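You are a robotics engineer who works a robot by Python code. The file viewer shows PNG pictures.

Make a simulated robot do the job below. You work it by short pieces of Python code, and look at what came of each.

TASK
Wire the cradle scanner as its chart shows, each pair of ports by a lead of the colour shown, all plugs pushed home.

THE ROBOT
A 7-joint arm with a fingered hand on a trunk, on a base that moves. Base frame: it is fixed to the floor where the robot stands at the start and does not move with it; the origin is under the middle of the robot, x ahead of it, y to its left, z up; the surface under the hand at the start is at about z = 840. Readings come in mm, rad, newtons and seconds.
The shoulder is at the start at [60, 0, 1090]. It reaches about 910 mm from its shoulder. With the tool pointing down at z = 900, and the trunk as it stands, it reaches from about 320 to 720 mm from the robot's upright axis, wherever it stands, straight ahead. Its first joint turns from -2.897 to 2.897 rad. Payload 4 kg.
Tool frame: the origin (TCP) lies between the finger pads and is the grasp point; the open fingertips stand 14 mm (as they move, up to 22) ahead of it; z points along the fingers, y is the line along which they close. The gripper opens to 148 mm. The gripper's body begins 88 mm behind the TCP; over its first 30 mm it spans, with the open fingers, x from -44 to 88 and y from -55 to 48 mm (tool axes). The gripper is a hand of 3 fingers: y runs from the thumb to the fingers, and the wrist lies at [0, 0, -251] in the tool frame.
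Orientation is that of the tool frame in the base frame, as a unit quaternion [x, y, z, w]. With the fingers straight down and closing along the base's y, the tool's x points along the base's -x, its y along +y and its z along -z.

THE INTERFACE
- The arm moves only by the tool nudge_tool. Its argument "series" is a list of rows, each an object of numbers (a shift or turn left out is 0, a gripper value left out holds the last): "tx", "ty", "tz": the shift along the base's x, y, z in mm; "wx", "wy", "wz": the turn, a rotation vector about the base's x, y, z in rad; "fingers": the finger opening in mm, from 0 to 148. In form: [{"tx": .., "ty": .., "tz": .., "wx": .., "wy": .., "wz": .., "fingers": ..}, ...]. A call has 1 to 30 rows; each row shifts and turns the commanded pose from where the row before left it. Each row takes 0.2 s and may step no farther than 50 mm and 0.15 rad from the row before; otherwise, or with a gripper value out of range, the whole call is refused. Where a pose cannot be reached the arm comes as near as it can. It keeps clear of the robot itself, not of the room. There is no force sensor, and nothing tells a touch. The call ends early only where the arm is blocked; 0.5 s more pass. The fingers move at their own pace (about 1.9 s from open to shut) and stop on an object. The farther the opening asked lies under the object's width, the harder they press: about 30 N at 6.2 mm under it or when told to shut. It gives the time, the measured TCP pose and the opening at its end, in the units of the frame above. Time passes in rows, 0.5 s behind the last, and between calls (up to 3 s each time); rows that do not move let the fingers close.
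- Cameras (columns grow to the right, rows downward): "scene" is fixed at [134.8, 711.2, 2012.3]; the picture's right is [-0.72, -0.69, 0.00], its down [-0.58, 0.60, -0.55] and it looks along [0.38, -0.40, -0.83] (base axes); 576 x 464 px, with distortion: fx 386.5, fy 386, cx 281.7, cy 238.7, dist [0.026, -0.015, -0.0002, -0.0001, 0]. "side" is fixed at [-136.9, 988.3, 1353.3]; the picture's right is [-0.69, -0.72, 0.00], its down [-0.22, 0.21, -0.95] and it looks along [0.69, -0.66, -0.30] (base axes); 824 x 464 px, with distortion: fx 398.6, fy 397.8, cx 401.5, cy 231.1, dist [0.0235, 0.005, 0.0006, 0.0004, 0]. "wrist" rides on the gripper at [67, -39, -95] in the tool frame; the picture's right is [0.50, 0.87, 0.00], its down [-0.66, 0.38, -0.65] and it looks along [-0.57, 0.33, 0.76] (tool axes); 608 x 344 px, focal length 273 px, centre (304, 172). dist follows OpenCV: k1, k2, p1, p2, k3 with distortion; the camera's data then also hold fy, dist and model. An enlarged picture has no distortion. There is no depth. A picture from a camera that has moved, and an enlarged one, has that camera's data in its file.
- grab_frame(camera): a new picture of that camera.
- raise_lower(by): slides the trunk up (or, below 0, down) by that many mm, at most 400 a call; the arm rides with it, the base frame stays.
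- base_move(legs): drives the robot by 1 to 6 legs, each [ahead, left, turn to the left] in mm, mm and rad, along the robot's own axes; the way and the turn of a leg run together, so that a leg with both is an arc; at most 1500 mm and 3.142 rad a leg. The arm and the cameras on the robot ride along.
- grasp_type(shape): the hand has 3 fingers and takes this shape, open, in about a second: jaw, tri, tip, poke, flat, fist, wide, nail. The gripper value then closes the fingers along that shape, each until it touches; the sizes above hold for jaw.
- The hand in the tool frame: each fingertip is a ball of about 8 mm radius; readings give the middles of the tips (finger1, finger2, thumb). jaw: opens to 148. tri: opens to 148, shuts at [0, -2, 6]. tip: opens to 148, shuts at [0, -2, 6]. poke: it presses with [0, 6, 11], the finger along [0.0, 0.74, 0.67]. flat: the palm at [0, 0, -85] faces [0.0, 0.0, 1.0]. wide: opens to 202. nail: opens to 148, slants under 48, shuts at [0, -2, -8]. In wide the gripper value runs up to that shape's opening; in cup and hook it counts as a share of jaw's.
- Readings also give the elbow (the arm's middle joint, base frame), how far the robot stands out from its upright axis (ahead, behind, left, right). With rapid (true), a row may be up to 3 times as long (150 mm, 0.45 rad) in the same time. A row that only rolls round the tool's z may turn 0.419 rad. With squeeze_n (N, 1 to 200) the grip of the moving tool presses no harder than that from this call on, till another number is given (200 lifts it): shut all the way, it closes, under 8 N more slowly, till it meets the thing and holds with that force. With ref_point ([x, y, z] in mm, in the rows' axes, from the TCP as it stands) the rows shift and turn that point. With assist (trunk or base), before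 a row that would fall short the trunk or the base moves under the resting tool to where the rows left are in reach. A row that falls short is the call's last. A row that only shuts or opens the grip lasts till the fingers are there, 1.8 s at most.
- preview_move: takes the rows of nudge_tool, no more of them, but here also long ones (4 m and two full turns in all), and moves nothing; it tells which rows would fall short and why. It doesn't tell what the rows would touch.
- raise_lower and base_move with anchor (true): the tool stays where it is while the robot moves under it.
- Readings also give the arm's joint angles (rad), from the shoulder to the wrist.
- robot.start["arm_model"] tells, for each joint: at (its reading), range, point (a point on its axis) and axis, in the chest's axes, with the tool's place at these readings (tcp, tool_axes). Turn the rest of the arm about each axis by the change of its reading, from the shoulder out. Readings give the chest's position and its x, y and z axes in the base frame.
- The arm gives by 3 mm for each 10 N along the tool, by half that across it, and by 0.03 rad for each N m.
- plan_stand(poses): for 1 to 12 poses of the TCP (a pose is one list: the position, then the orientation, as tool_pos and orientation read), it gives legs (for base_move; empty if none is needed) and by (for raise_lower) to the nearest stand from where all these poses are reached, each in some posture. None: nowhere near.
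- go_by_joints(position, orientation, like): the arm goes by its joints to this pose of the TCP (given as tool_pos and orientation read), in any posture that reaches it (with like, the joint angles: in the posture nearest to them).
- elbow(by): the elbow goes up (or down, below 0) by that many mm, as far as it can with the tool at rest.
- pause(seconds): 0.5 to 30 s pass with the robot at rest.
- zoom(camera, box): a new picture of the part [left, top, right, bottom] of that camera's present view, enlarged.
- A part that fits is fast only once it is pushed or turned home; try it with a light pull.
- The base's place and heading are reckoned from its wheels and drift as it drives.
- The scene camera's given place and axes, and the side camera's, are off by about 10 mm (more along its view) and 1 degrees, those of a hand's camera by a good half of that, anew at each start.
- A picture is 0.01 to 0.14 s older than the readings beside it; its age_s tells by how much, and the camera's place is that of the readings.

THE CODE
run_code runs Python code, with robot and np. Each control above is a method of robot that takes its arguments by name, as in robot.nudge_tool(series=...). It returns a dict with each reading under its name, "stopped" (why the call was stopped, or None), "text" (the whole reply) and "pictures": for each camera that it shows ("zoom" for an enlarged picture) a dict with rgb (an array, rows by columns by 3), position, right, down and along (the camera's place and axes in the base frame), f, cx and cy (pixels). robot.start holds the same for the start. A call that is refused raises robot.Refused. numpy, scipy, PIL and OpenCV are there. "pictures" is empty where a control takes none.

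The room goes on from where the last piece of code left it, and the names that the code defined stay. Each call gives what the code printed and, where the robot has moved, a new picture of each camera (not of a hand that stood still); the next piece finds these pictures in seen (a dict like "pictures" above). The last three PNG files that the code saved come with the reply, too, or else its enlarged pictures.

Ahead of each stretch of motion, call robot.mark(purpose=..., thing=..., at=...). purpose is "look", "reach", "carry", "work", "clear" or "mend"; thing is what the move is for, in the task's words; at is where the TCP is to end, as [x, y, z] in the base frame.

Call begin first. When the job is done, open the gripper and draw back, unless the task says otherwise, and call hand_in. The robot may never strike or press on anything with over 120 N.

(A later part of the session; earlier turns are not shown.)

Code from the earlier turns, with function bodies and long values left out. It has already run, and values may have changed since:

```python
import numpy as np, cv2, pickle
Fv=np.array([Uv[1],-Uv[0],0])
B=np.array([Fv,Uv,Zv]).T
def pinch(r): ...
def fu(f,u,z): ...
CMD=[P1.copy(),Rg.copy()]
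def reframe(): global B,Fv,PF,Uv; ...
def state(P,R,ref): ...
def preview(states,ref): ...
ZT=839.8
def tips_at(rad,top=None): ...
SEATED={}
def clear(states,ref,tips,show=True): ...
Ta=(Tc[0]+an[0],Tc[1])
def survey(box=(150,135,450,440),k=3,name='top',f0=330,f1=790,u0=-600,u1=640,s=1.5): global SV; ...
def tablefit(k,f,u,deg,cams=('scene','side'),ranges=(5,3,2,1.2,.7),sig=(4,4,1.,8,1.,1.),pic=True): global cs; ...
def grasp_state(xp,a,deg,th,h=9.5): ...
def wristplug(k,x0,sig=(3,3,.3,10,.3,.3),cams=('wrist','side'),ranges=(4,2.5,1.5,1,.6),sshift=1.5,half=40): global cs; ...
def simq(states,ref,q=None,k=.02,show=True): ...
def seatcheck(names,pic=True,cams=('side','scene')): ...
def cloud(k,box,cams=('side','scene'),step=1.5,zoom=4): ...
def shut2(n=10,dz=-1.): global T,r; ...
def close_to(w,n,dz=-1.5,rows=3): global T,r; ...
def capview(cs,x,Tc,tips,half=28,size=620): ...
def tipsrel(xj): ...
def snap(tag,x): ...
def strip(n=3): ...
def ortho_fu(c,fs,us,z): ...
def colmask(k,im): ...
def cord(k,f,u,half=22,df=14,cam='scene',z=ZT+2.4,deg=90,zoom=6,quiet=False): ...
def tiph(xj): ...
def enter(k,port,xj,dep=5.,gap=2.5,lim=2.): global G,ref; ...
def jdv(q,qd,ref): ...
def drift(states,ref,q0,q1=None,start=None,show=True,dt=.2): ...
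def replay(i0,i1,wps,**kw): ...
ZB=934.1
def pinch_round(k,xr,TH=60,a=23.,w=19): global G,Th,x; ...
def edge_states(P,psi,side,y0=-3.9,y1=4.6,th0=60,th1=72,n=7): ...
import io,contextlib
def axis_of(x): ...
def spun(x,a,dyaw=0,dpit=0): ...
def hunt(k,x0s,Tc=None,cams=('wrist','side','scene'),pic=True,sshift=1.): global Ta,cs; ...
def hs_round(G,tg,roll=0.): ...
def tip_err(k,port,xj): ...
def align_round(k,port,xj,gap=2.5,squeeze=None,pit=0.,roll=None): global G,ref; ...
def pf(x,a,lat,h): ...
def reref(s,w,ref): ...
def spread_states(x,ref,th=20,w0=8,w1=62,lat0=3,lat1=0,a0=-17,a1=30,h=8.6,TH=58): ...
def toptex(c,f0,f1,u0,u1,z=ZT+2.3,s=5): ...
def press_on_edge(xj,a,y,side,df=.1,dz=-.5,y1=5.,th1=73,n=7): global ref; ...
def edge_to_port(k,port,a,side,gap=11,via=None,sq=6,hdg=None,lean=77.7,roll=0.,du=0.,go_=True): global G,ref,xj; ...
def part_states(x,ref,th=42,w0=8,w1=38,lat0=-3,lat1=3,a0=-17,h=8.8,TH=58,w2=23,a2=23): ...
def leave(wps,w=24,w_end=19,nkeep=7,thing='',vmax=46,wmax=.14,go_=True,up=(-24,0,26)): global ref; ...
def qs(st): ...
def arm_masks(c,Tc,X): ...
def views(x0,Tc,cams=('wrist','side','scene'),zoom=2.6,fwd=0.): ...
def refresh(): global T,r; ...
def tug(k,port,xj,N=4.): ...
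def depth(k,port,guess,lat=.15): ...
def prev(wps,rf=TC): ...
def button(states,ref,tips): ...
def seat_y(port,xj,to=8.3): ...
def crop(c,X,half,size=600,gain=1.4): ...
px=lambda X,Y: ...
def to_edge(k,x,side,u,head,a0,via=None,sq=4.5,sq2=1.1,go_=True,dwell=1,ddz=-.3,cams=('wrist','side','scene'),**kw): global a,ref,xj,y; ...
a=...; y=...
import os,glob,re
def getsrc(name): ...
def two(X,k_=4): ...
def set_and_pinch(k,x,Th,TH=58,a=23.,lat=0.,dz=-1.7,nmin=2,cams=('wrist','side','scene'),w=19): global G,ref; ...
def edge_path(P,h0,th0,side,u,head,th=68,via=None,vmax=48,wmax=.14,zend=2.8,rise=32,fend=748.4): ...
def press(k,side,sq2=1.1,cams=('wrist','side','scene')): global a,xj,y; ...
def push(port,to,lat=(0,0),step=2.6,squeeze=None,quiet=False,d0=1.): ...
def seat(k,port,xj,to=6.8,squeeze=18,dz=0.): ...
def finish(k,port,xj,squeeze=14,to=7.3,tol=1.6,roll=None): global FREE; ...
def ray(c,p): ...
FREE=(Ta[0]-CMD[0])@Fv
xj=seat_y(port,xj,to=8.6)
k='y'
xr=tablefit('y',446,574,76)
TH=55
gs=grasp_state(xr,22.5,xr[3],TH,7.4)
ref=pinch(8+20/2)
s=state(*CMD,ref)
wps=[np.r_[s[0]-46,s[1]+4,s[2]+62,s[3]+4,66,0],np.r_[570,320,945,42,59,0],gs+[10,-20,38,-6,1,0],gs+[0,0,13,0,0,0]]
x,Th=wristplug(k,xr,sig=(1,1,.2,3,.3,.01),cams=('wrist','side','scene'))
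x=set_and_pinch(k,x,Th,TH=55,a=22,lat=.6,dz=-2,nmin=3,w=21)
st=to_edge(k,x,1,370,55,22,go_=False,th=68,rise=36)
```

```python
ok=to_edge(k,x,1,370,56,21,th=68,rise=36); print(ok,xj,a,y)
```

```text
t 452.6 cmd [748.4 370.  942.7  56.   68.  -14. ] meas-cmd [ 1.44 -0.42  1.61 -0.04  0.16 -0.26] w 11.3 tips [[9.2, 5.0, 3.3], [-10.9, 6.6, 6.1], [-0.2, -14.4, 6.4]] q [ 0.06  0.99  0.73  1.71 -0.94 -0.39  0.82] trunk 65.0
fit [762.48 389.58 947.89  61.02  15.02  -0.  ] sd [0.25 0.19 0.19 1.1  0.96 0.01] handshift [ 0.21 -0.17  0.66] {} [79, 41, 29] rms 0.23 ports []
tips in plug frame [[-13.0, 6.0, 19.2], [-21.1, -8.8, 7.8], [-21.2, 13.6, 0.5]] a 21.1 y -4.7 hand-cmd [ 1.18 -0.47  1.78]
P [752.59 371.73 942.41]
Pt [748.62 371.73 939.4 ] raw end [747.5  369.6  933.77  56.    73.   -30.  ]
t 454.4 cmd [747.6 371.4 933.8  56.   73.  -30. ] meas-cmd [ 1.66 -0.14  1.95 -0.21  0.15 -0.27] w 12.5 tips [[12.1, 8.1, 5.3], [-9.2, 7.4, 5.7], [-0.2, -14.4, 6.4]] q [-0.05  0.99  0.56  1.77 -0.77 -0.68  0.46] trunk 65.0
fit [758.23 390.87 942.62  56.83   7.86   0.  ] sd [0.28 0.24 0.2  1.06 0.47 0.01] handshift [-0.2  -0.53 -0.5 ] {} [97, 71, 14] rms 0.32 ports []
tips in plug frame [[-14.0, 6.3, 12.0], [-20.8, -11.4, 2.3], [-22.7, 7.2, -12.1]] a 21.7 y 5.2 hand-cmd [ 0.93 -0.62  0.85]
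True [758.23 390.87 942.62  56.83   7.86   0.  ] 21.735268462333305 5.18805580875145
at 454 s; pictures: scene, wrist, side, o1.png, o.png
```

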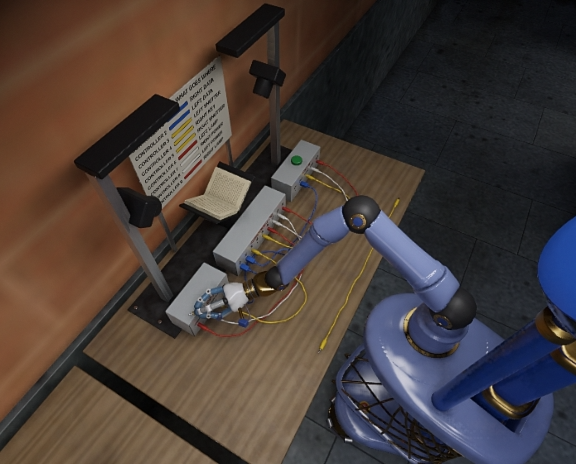

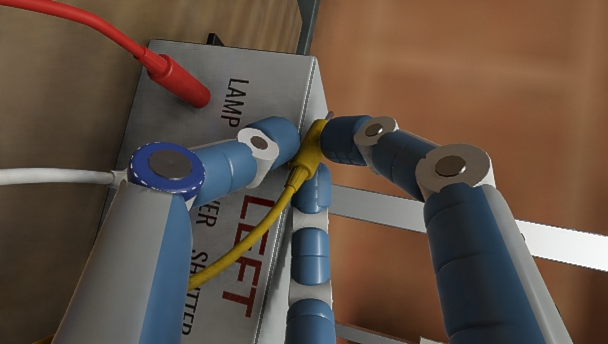

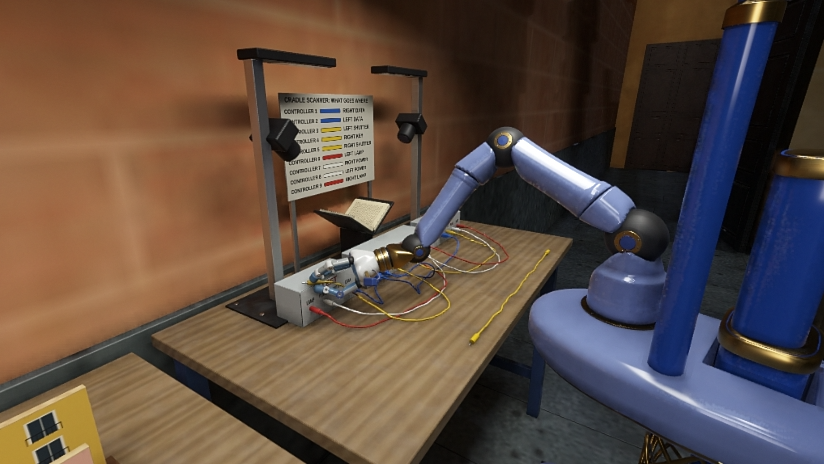

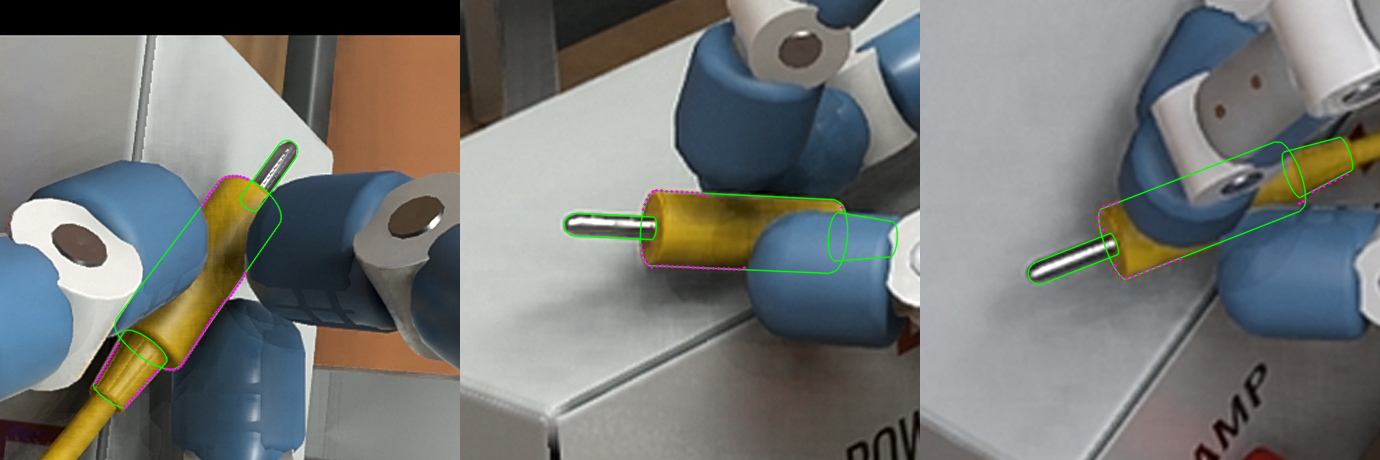

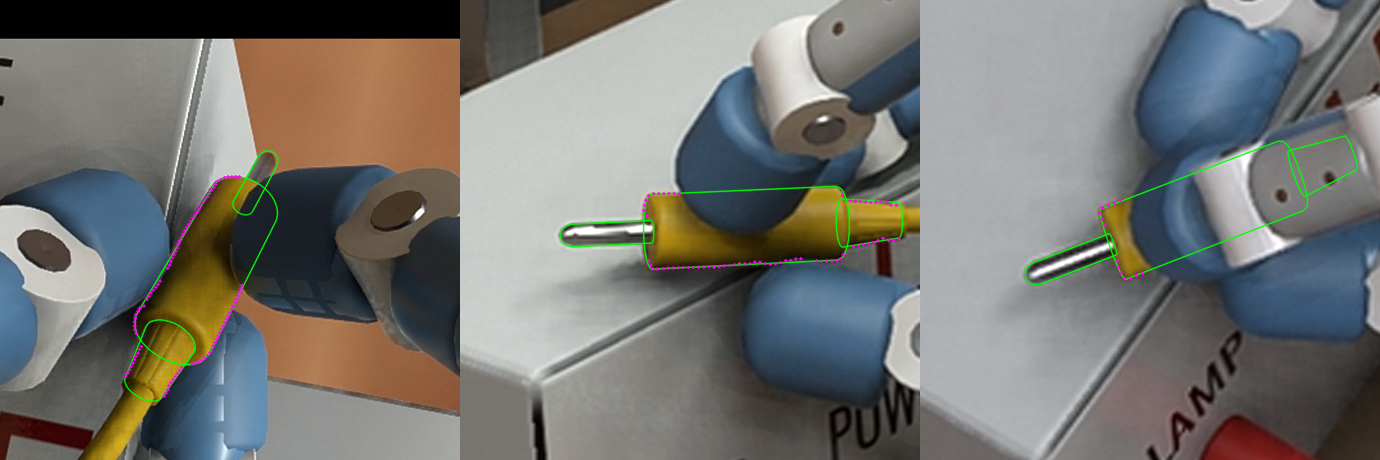

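```python
port='LSHUT'
via=[np.r_[704,338,ZB+17,36,77,-5],np.r_[694,308,ZB-14,8,76,0]]
st=edge_to_port('y',port,21.7,1,hdg=0,sq=8,lean=75,via=via,go_=False)
print(np.array(st)); qs(st); clear(st[6:]+[np.r_[729,302.7,879.1,0,74,0]],ref,tips_at(9.5))
```

```text
[[746.05 374.79 939.96  56.    73.   -30.  ]
 [745.75 374.79 940.61  56.    73.   -30.  ]
 [745.25 374.79 942.93  56.    74.   -30.  ]
 [745.06 374.72 944.38  56.    74.55 -28.26]
 [743.52 374.04 947.9   56.    75.87 -24.02]
 [738.66 371.57 950.94  55.98  77.   -17.62]
 [728.15 363.49 951.03  52.15  77.   -12.54]
 [717.54 353.97 951.07  46.56  77.    -9.18]
 [708.58 344.58 951.09  40.58  77.    -6.57]
 [702.99 335.86 950.94  34.39  76.99  -4.53]
 [699.62 328.08 947.94  28.07  76.89  -2.89]
 [696.95 320.93 942.04  21.7   76.69  -1.54]
 [694.99 314.37 933.52  15.26  76.41  -0.52]
 [694.01 308.6  921.79   8.77  76.05  -0.01]
 [697.17 304.68 901.22   3.42  75.52   0.  ]
 [701.09 303.1  884.61   0.81  75.13   0.  ]
 [702.44 302.68 879.07  -0.    75.     0.  ]]
[[56.   73.   -0.05  0.99  0.56  1.77 -0.77 -0.68  0.46  0.  ]
 [56.   74.   -0.04  0.99  0.57  1.77 -0.79 -0.69  0.47  0.  ]
 [56.   75.87  0.02  1.02  0.62  1.76 -0.89 -0.66  0.6   0.  ]
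 [52.15 77.    0.08  1.01  0.68  1.84 -0.83 -0.67  0.71  0.  ]
 [40.58 77.    0.05  0.93  0.66  2.02 -0.45 -0.84  0.58  0.  ]
 [28.07 76.89 -0.02  0.91  0.66  2.12 -0.12 -1.02  0.51  0.  ]
 [15.26 76.41 -0.11  0.95  0.67  2.14  0.17 -1.22  0.47  0.  ]
 [ 3.42 75.52 -0.22  1.06  0.68  2.05  0.38 -1.38  0.44  0.  ]
 [-0.   75.   -0.25  1.13  0.67  1.99  0.42 -1.42  0.44  0.  ]]
 [-0.   75.   -0.25  1.13  0.67  1.99  0.42 -1.42  0.44  0.  ]]
clearance {'box0': (5.9, 'dist1', 0), 'table': (17.0, 'fing2', 10), 'LDATA': (5.9, 'dist1', 11), 'LPOWER': (13.2, 'fing2', 11)}
at 454 s; pictures: none, as the robot has not moved
```

```python
xj=edge_to_port('y',port,21.7,1,hdg=0,sq=8,lean=75,via=via)
print(xj, tip_err('y',port,xj))
```

```text
t 458.3 cmd [702.44 302.68 879.07  -0.    75.     0.  ] meas-cmd [ 2.66  0.67  0.22  0.16 -0.08 -0.1 ] w 11.3 tips [[11.1, 6.0, 4.6], [-10.1, 5.5, 4.9], [0.0, -12.2, 4.6]] q [-0.26  1.12  0.65  1.98  0.43 -1.4   0.44] trunk 65.0
fit [724.63 301.66 878.32  -1.51  -0.86   0.  ] sd [0.25 0.17 0.21 0.41 0.37 0.01] handshift [ 0.88 -0.99  0.01] {} [77, 36, 45] rms 0.29 ports []
tips in plug frame [[-17.3, 0.3, 12.9], [-21.3, -10.0, -5.2], [-22.2, 10.3, -5.3]] a 21.7 y 5.2 hand-cmd [ 2.21 -0.66  0.12]
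anchor [1.62 0.32 0.32] sd [0.24 0.11 0.08] corr 0.99 5813
fit [724.7  301.79 878.44  -1.41  -0.67   0.  ] sd [0.24 0.18 0.2  0.37 0.35 0.01] handshift [ 0.21 -0.53  0.21] {} [79, 35, 43] rms 0.33 ports []
front-port [-24.44  -0.89  -0.64] tip-port [-10.45  -1.24  -0.8 ] hand-cmd [ 1.83 -0.21  0.53]
tips in plug frame [[-17.7, 0.6, 13.2], [-21.8, -9.7, -4.8], [-22.6, 10.7, -4.9]]
[724.7  301.79 878.44  -1.41  -0.67   0.  ] [-10.45  -1.24  -0.8 ]
at 458 s; pictures: scene, wrist, side, o.png
```

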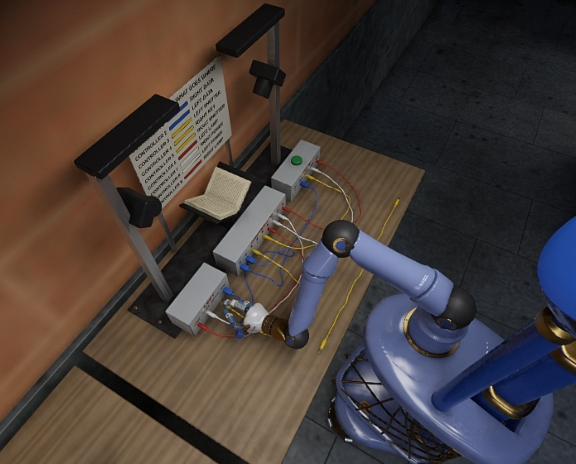

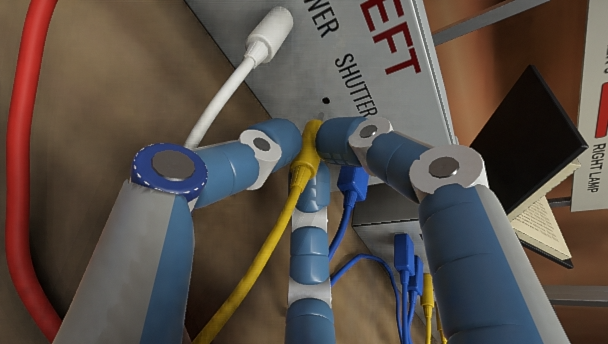

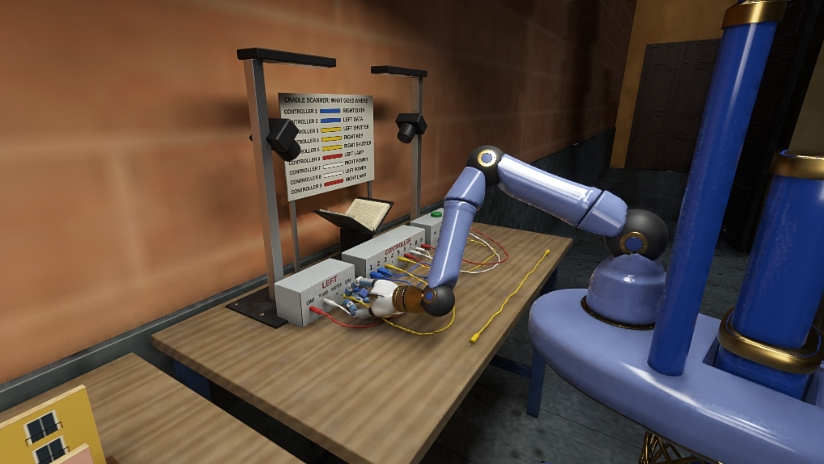

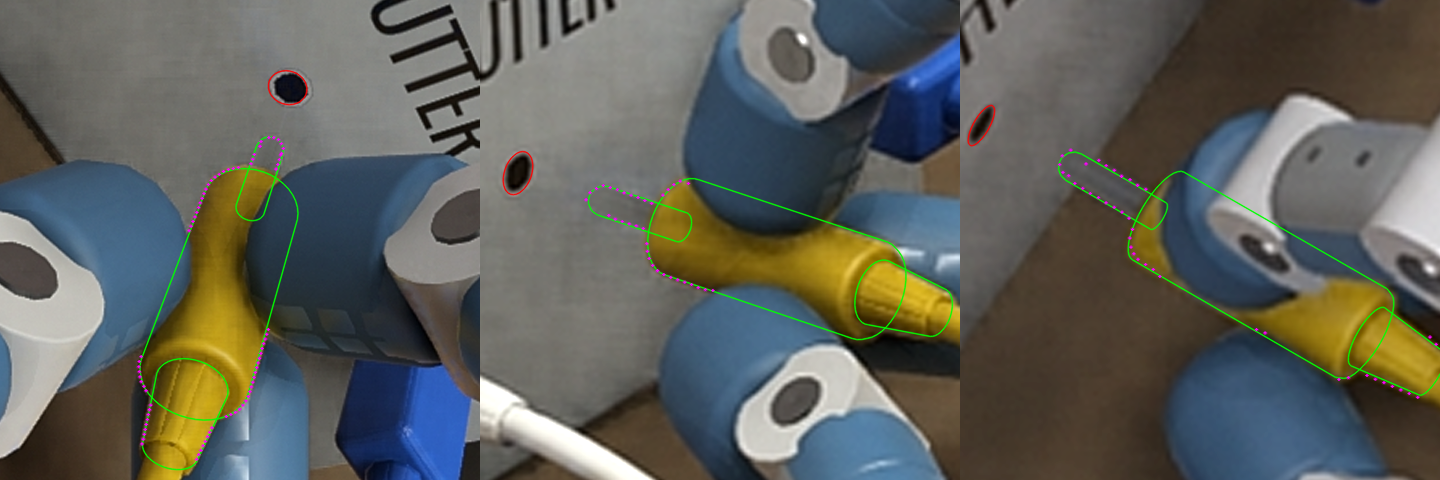

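```python
def finish_y(port,xj,to=8.6):
    global FREE
    xj=align_round('y',port,xj,squeeze=15,gap=2.8); FREE=(Ta[0]-CMD[0])@Fv; e=tip_err('y',port,xj); print(xj,e,FREE)
    if np.abs(e[1:]).max()>1.8 or np.abs(xj[3:5]).max()>3. or e[0]>-1.5: print('look first'); return xj
    return seat_y(port,xj,to=to)
xj=finish_y(port,xj); print(xj-np.r_[PF[port],0,0,0])
```

```text
t 459.4 cmd [732.34 302.68 879.07   1.41  75.67   0.  ] meas-cmd [ 2.56 -1.68  1.75  0.07 -0.14 -0.45] w 11.4 tips [[9.6, 6.5, 4.6], [-8.6, 6.0, 5.5], [0.0, -12.2, 4.6]] q [-0.25  1.12  0.64  1.96  0.39 -1.38  0.44] trunk 65.0
anchor [ 2.39 -0.36  0.85] sd [0.26 0.12 0.08] corr 1.00 5030
fit [731.95 302.7  879.25  -0.11  -0.89   0.  ] sd [0.23 0.17 0.18 0.35 0.33 0.01] handshift [-0.04 -0.23 -0.16] {} [77, 37, 48] rms 0.28 ports []
front-port [-17.19   0.02   0.17] tip-port [-3.19 -0.01 -0.04] hand-cmd [ 2.35 -0.59  0.69]
tips in plug frame [[-17.2, -1.0, 11.9], [-19.8, -9.8, -3.8], [-21.7, 10.2, -5.3]]
[731.95 302.7  879.25  -0.11  -0.89   0.  ] [-3.19 -0.01 -0.04] 2.3532098623682485
t 460.9 cmd [740.64 302.7  879.29   1.41  75.67   0.  ] meas-cmd [ 0.83 -1.43  1.91  0.07 -0.14 -0.45] w 11.2 tips [[9.9, 5.0, 3.8], [-8.6, 6.0, 5.5], [0.0, -12.2, 4.6]] q [-0.25  1.12  0.64  1.94  0.39 -1.36  0.44] trunk 65.0
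anchor [-0.91  0.42  1.04] sd [0.29 0.14 0.09] corr 0.99 4339
fit [738.29 302.93 879.41  -1.13  -1.32   0.  ] sd [0.27 0.19 0.21 0.5  0.55 0.01] handshift [ 0.1  -0.12 -0.06] {} [63, 24, 32] rms 0.26 ports []
front-port [-10.85   0.26   0.33] tip-port [ 3.15 -0.02  0.01] hand-cmd [0.03 0.29 0.98]
tips in plug frame [[-18.2, 0.8, 11.7], [-19.6, -9.5, -3.8], [-21.8, 10.4, -5.3]]
t 462.4 cmd [757.74 302.7  879.29   1.41  75.67   0.  ] meas-cmd [-5.09 -0.19  1.05  0.41 -0.04 -0.26] w 11.8 tips [[8.9, 4.7, 4.0], [-9.1, 5.6, 5.1], [-0.6, -11.6, 5.2]] q [-0.25  1.13  0.63  1.9   0.38 -1.32  0.43] trunk 65.0
anchor [-0.06  0.49  0.97] sd [0.15 0.09 0.06] corr 0.99 3921
fit [749.18 302.74 879.12  -0.9   -0.6    0.  ] sd [0.26 0.12 0.13 0.54 0.63 0.01] handshift [ 0.04 -0.32 -0.19] {} [59, 13, 22] rms 0.30 ports []
front-port [0.05 0.06 0.05] tip-port [14.04 -0.16 -0.1 ] hand-cmd [-5.12  0.18  0.78]
tips in plug frame [[-17.1, 0.7, 11.0], [-19.1, -9.3, -4.0], [-20.2, 9.8, -5.3]]
t 463.3 cmd [748.17 302.7  879.29   1.41  75.67   0.  ] meas-cmd [ 2.84 -0.72  1.72  0.18  0.11 -0.21] w 10.9 tips [[9.1, 6.5, 3.7], [-9.3, 5.6, 4.5], [-0.6, -11.6, 5.2]] q [-0.25  1.13  0.63  1.91  0.38 -1.33  0.44] trunk 65.0
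anchor [0.39 0.43 0.77] sd [0.17 0.1  0.07] corr 0.99 3961
fit [749.47 302.68 879.17  -0.53  -0.57   0.  ] sd [0.24 0.12 0.13 0.53 0.59 0.01] handshift [ 0.04 -0.23 -0.12] {} [60, 18, 21] rms 0.29 ports []
front-port [ 0.34 -0.    0.1 ] tip-port [14.34 -0.13 -0.04] hand-cmd [3.26 0.2  0.64]
tips in plug frame [[-18.5, -0.6, 11.9], [-21.3, -9.2, -4.2], [-21.6, 10.0, -5.5]]
pull N 3.0
[ 0.34 -0.    0.1  -0.53 -0.57  0.  ]
at 463 s; pictures: scene, wrist, side, o1.png, o2.png, o.png
```

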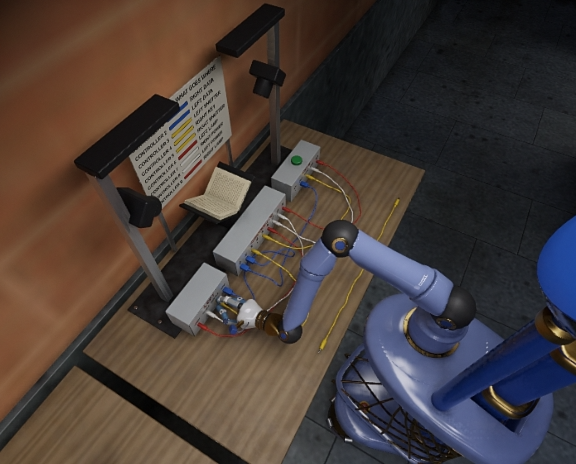

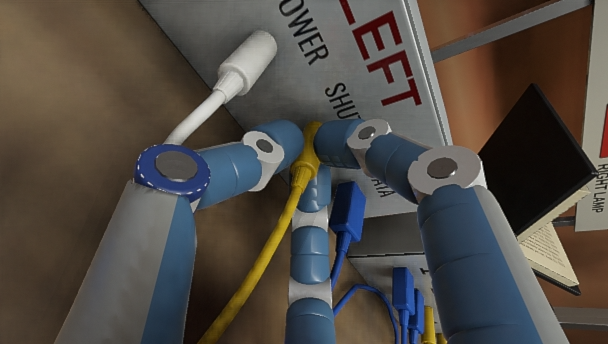

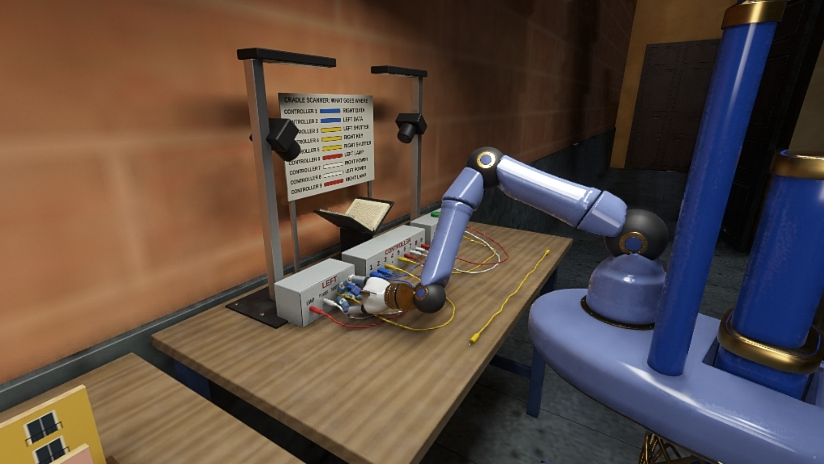

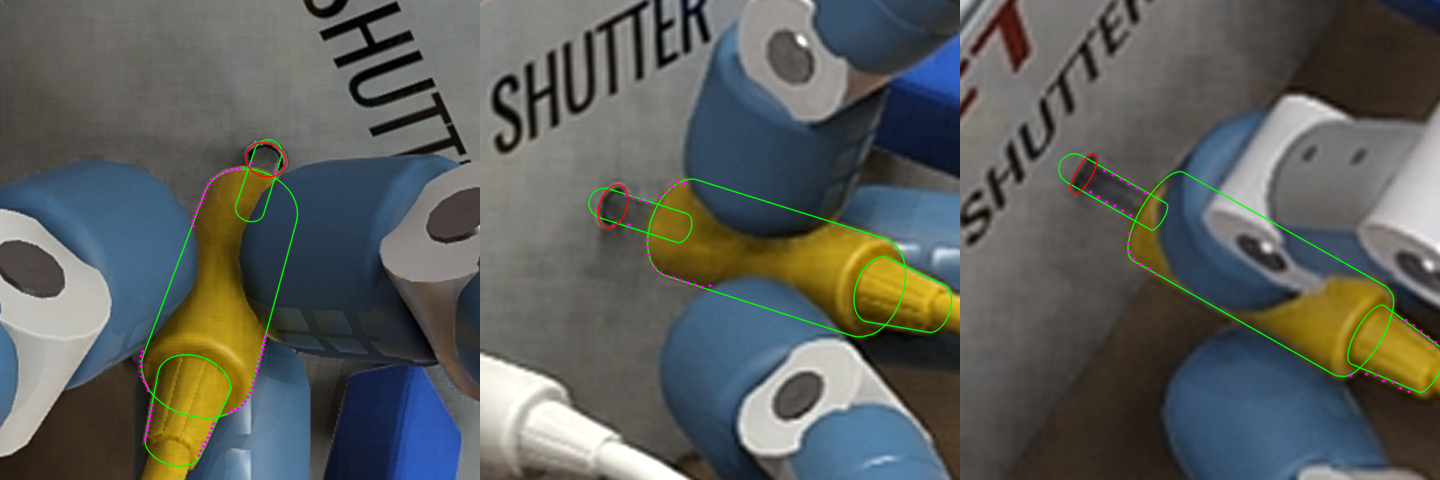

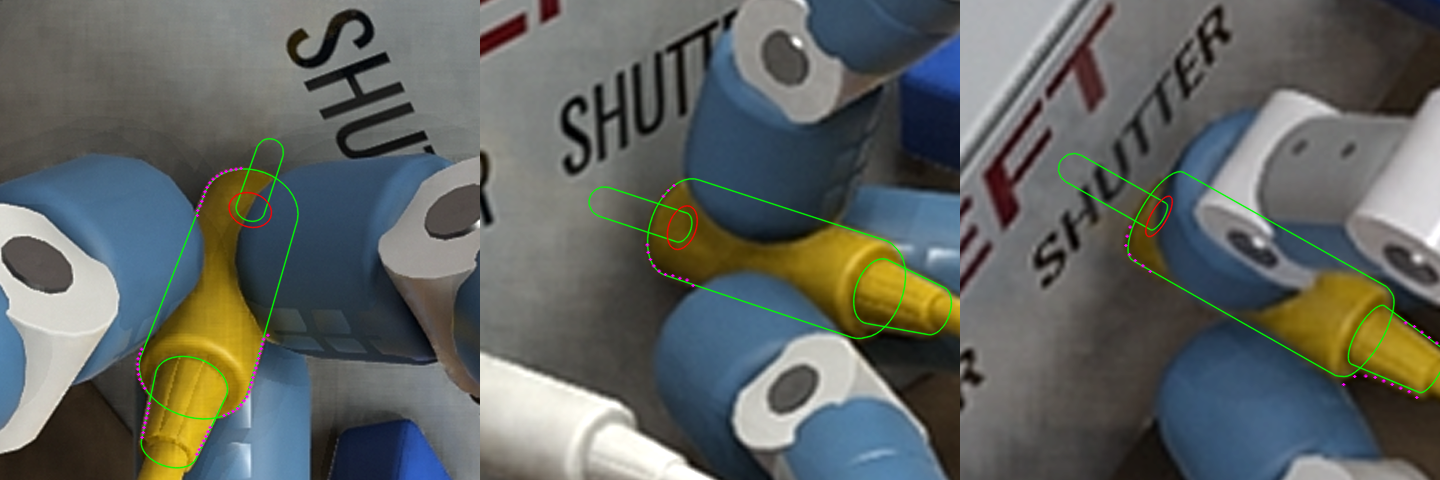

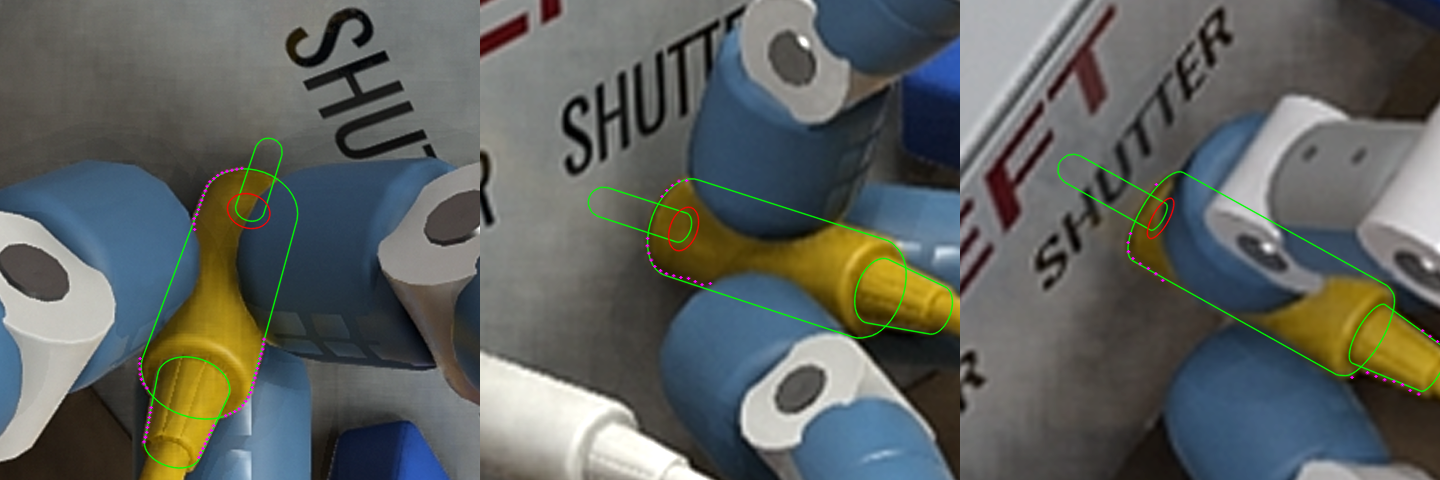

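```python
SEATED['LSHUT']='y'
survey(); c1,c2=two(fu(660,50,880),5.5)
```

```text
at 463 s; pictures: top.png, a.png, b.png
```

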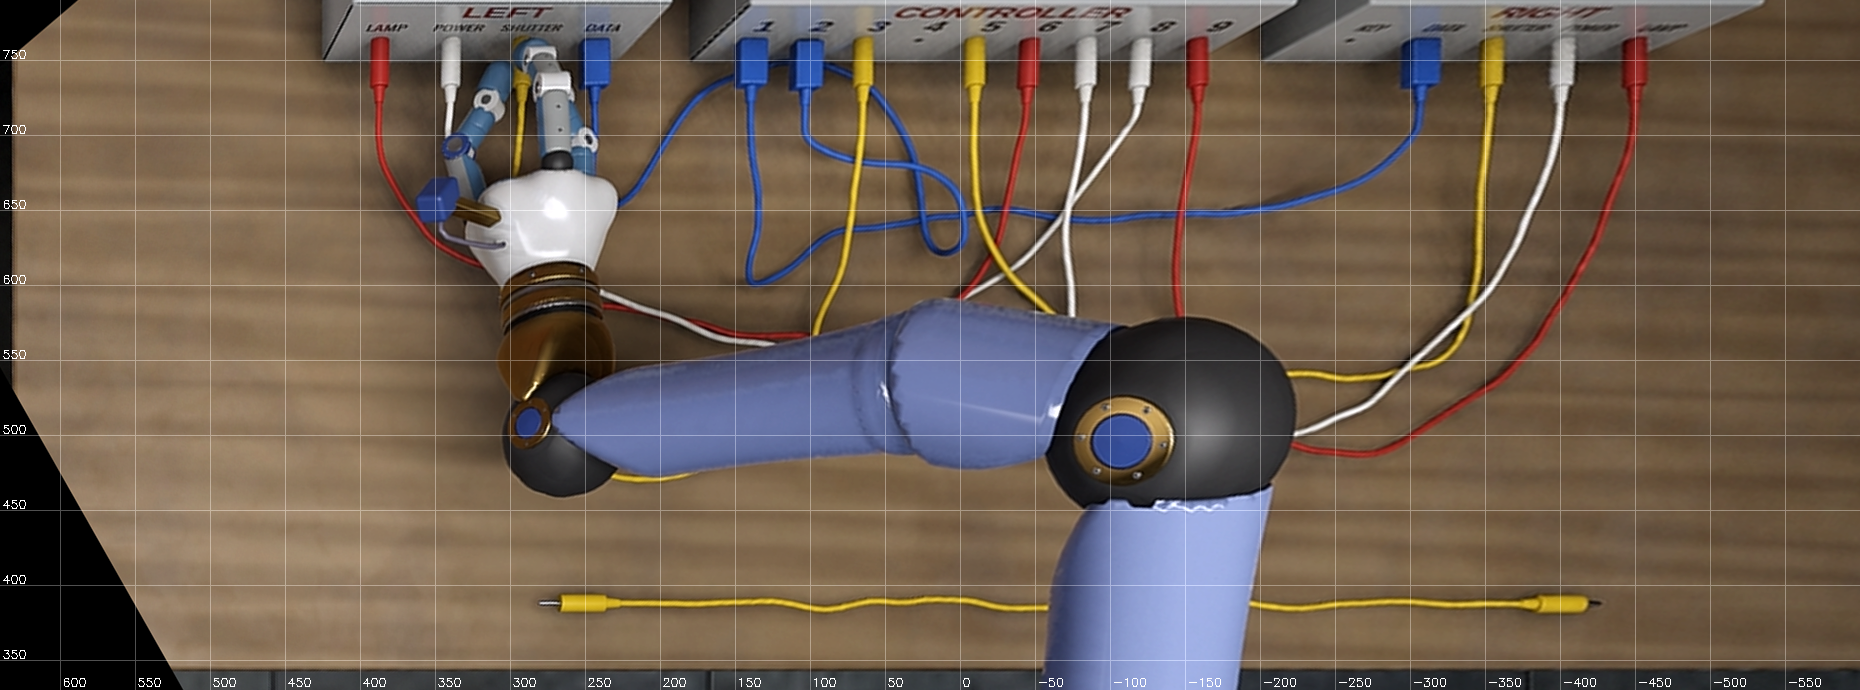

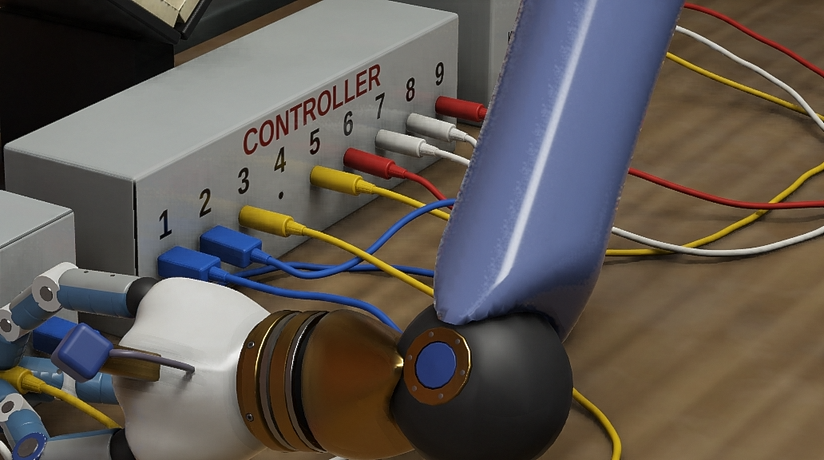

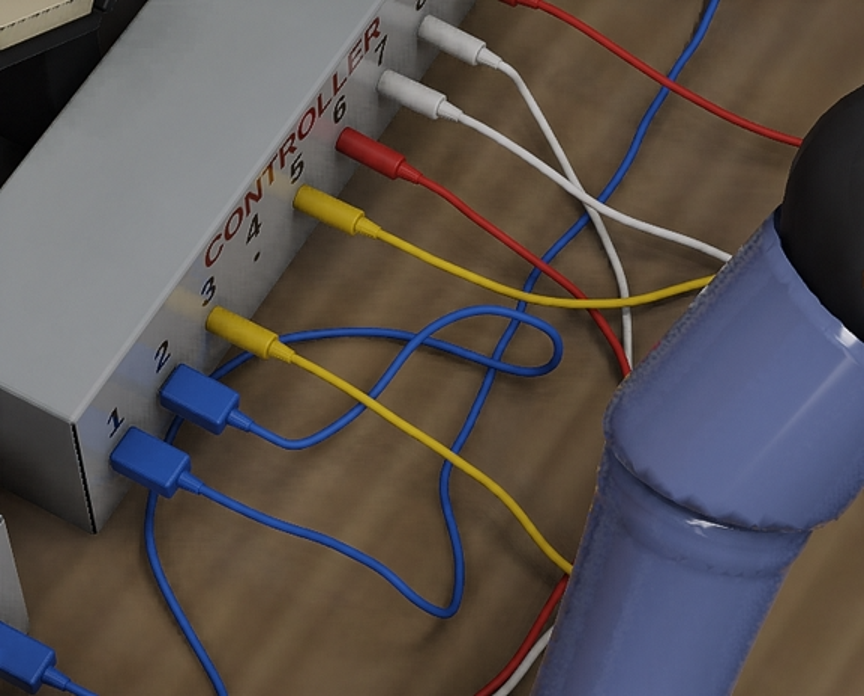

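```python
k='y'; xr=tablefit('y',388,267,90); xr[2]=ZT+5.8; xr[4:]=0; print(xr)
TH=55
gs=grasp_state(xr,22.5,xr[3],TH,7.4); print(gs)
ref=pinch(8+20/2); s=state(*CMD,ref); print(s)
wps=[np.r_[s[0]-52,s[1],s[2]+50,s[3]+5,69,0],np.r_[530,280,932,46,60,0],gs+[14,0,38,-8,1,0],gs+[0,0,13,0,0,0]]
st=leave(wps,thing='yellow plug',w=20,w_end=20,go_=False,up=(-21,0,12),vmax=48,wmax=.145)
print(len(st)); print(np.array(st)); qs(st); clear(st[2:],ref,tips_at(20)); clear(st[:1],ref,tips_at(20)); preview(st,ref)
```

```text
fit [387.97 267.48 845.21  90.12   0.15   0.19] sd [0.1  0.22 0.21 0.28 0.52 1.  ] handshift [0. 0. 0.] {} [98, 88] rms 0.29 ports []
[387.97 267.48 845.6   90.12   0.     0.  ]
[388.02 244.98 847.2   90.12  55.     0.  ]
[725.02 303.   870.53   1.41  75.67   0.  ]
17
[[725.02 303.   870.53   1.41  75.67   0.  ]
 [725.02 303.   870.53   1.41  75.67   0.  ]
 [713.37 303.   876.15   1.41  73.95   0.  ]
 [692.09 303.   898.23   2.47  71.12   0.  ]
 [661.67 302.65 922.73   8.75  68.01   0.  ]
 [631.83 299.51 926.88  16.27  65.71   0.  ]
 [604.94 295.11 929.33  23.92  63.92   0.  ]
 [578.98 290.12 930.87  31.63  62.39   0.  ]
 [552.98 284.77 931.75  39.38  61.04   0.  ]
 [525.86 279.12 931.92  47.15  59.83   0.  ]
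 [496.35 271.34 927.94  54.95  58.83   0.  ]
 [465.96 261.95 919.36  62.76  57.99   0.  ]
 [436.69 252.78 907.44  70.59  57.21   0.  ]
 [411.25 246.09 892.89  78.41  56.42   0.  ]
 [396.29 244.98 878.16  84.92  55.66   0.  ]
 [389.59 244.98 865.13  88.82  55.17   0.  ]
 [388.02 244.98 860.2   90.12  55.     0.  ]]
[[ 1.41 75.67 -0.25  1.13  0.63  1.92  0.38 -1.34  0.44  0.  ]
 [ 1.41 73.95 -0.24  1.1   0.65  1.97  0.42 -1.34  0.43  0.  ]
 [ 8.75 68.01 -0.12  0.86  0.76  2.21  0.46 -1.18  0.41  0.  ]
 [23.92 63.92  0.08  0.72  0.8   2.42  0.18 -0.97  0.47  0.  ]
 [39.38 61.04  0.34  0.65  0.87  2.54 -0.23 -0.75  0.54  0.  ]
 [54.95 58.83  0.64  0.69  0.99  2.57 -0.7  -0.52  0.63 17.88]
 [70.59 57.21  0.96  0.98  1.15  2.57 -1.29 -0.14  0.79 24.52]
 [84.92 55.66  1.13  1.49  1.3   2.54 -1.18  0.47  0.35  0.  ]
 [90.12 55.    1.11  1.56  1.27  2.5  -1.15  0.56  0.23  0.  ]]
 [90.12 55.    1.11  1.56  1.27  2.5  -1.15  0.56  0.23  0.  ]]
clearance {'box0': (19.7, 'tip0', 0), 'LDATA': (9.9, 'dist1', 0), 'LPOWER': (15.8, 'tip2', 0), 'LSHUT': (4.8, 'tip1', 0), 'table': (11.6, 'tip1', 14)}
clearance {'box0': (8.9, 'tip0', 0), 'LDATA': (4.9, 'dist1', 0), 'LPOWER': (11.1, 'dist2', 0), 'LSHUT': (4.2, 'tip1', 0), 'table': (15.5, 'fing1', 0)}
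17 rows; would fall short: row 11, 12 (row 11: joint 4 at its end (1 is at the shoulder); short by 22.0 mm and 0.087 rad; another posture of the arm reaches the last pose; with assist the robot looks for a place from which the rows are in reach)
fingertips at the last pose, as now bent (base frame): [[320.0, 339.0, 878.0], [330.0, 333.0, 865.0], [312.0, 328.0, 864.0]]
at 463 s; pictures: scene, wrist, side, o.png
```

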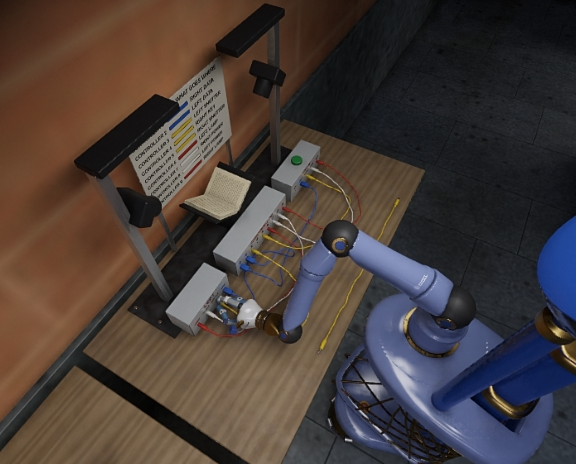

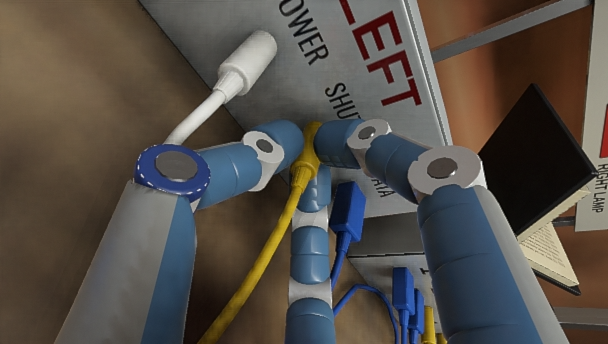

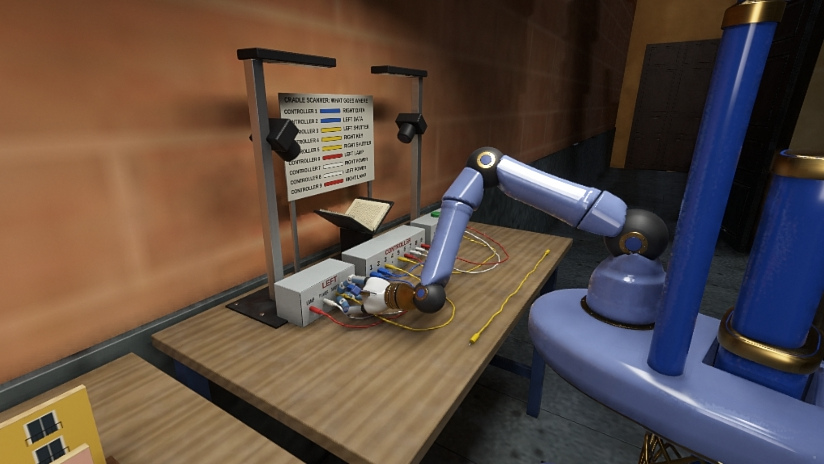

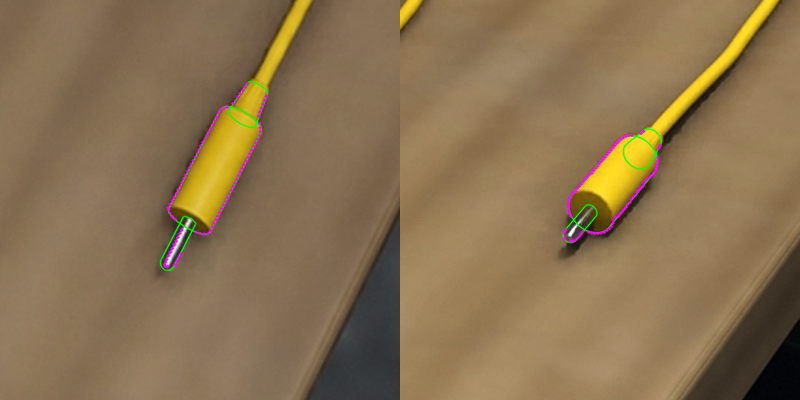

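```python
def qall(st):
    with contextlib.redirect_stdout(io.StringIO()) as o: simq(st,ref,k=0)
    print(o.getvalue())
print(robot.start['arm_model'] if False else [j['range'] for j in robot.start['arm_model']['joints']] if 'joints' in robot.start['arm_model'] else robot.start['arm_model'])
for wp in ([np.r_[s[0]-45,s[1],s[2]+52,s[3]+8,68,0],np.r_[585,255,940,56,58,0],np.r_[480,245,922,84,56,0],gs+[14,0,36,0,0,0],gs+[0,0,13,0,0,0]],):
    st=leave(wp,thing='yellow plug',w=20,w_end=20,go_=False,up=(-21,0,12),vmax=48,wmax=.145)
    print(len(st)); qall(st); preview(st,ref)
    st2=st+[gs]+edge_path(gs[:3],90,55,1,-35,56,th=68,rise=40) if False else None
```

```text
{'at': [0.27175, 0.07522, -0.0082, 2.20994, 0.00052, 0.85643, -1.85127], 'range': [[-2.86234, 2.86234], [-1.46608, 2.05949], [-2.56563, 2.56563], [0.03491, 2.56563], [-2.86234, 2.86234], [-2.00713, 2.00713], [-3.00197, 3.00197]], 'point': [[60.0, 0.0, -161.7], [60.0, -0.1, 0.2], [67.3, -2.1, 100.9], [119.3, -16.9, 333.1], [217.4, -45.1, 292.9], [377.1, -91.1, 148.8], [377.1, -91.1, 78.8]], 'axis': [[0.0, 0.0, -1.0], [0.2684, 0.9633, 0.0], [0.0723, -0.0202, 0.9972], [0.2763, 0.9611, -0.0006], [0.726, -0.2091, -0.6551], [0.2767, 0.961, -0.0001], [0.0, -0.0001, -1.0]], 'slides': [False, False, False, False, False, False, False], 'tcp': [377.1, -91.2, -101.9], 'tool_axes': [[-1.0, -0.0001, 0.0], [-0.0001, 1.0, -0.0001], [0.0, -0.0001, -1.0]]}
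18
[[ 1.41 75.67 -0.25  1.13  0.63  1.92  0.38 -1.34  0.44  0.  ]
 [ 1.41 75.67 -0.25  1.13  0.63  1.92  0.38 -1.34  0.44  0.  ]
 [ 1.41 74.   -0.24  1.1   0.65  1.97  0.42 -1.34  0.43  0.  ]
 [ 3.54 70.52 -0.19  0.98  0.71  2.07  0.48 -1.26  0.41  0.  ]
 [11.11 67.37 -0.09  0.85  0.75  2.18  0.41 -1.09  0.4   0.  ]
 [18.94 64.93  0.02  0.78  0.77  2.25  0.27 -0.94  0.42  0.  ]
 [26.9  62.93  0.16  0.74  0.8   2.3   0.08 -0.78  0.45  0.  ]
 [34.92 61.22  0.31  0.73  0.86  2.32 -0.15 -0.62  0.5   0.  ]
 [42.99 59.76  0.48  0.76  0.95  2.31 -0.39 -0.45  0.54  0.  ]
 [51.11 58.57  0.65  0.85  1.08  2.29 -0.62 -0.26  0.58  0.  ]
 [59.26 57.7   0.8   1.01  1.23  2.28 -0.81 -0.04  0.57  0.  ]
 [67.45 57.12  0.9   1.21  1.36  2.26 -0.92  0.22  0.49  0.  ]
 [75.64 56.63  0.95  1.37  1.44  2.26 -0.92  0.44  0.36  0.  ]
 [83.57 56.05  1.    1.46  1.46  2.29 -0.9   0.58  0.24  0.  ]
 [88.05 55.38  1.05  1.48  1.42  2.38 -0.93  0.59  0.19  0.  ]
 [90.08 55.01  1.08  1.48  1.35  2.46 -0.99  0.56  0.17  0.  ]
 [90.12 55.    1.09  1.48  1.27  2.5  -1.05  0.51  0.16  0.  ]
 [90.12 55.    1.09  1.49  1.24  2.5  -1.07  0.49  0.16  0.  ]]

18 rows; every row is in reach
fingertips at the last pose, as now bent (base frame): [[319.0, 339.0, 878.0], [330.0, 333.0, 865.0], [311.0, 328.0, 864.0]]
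at 463 s; pictures: scene, wrist, side
```

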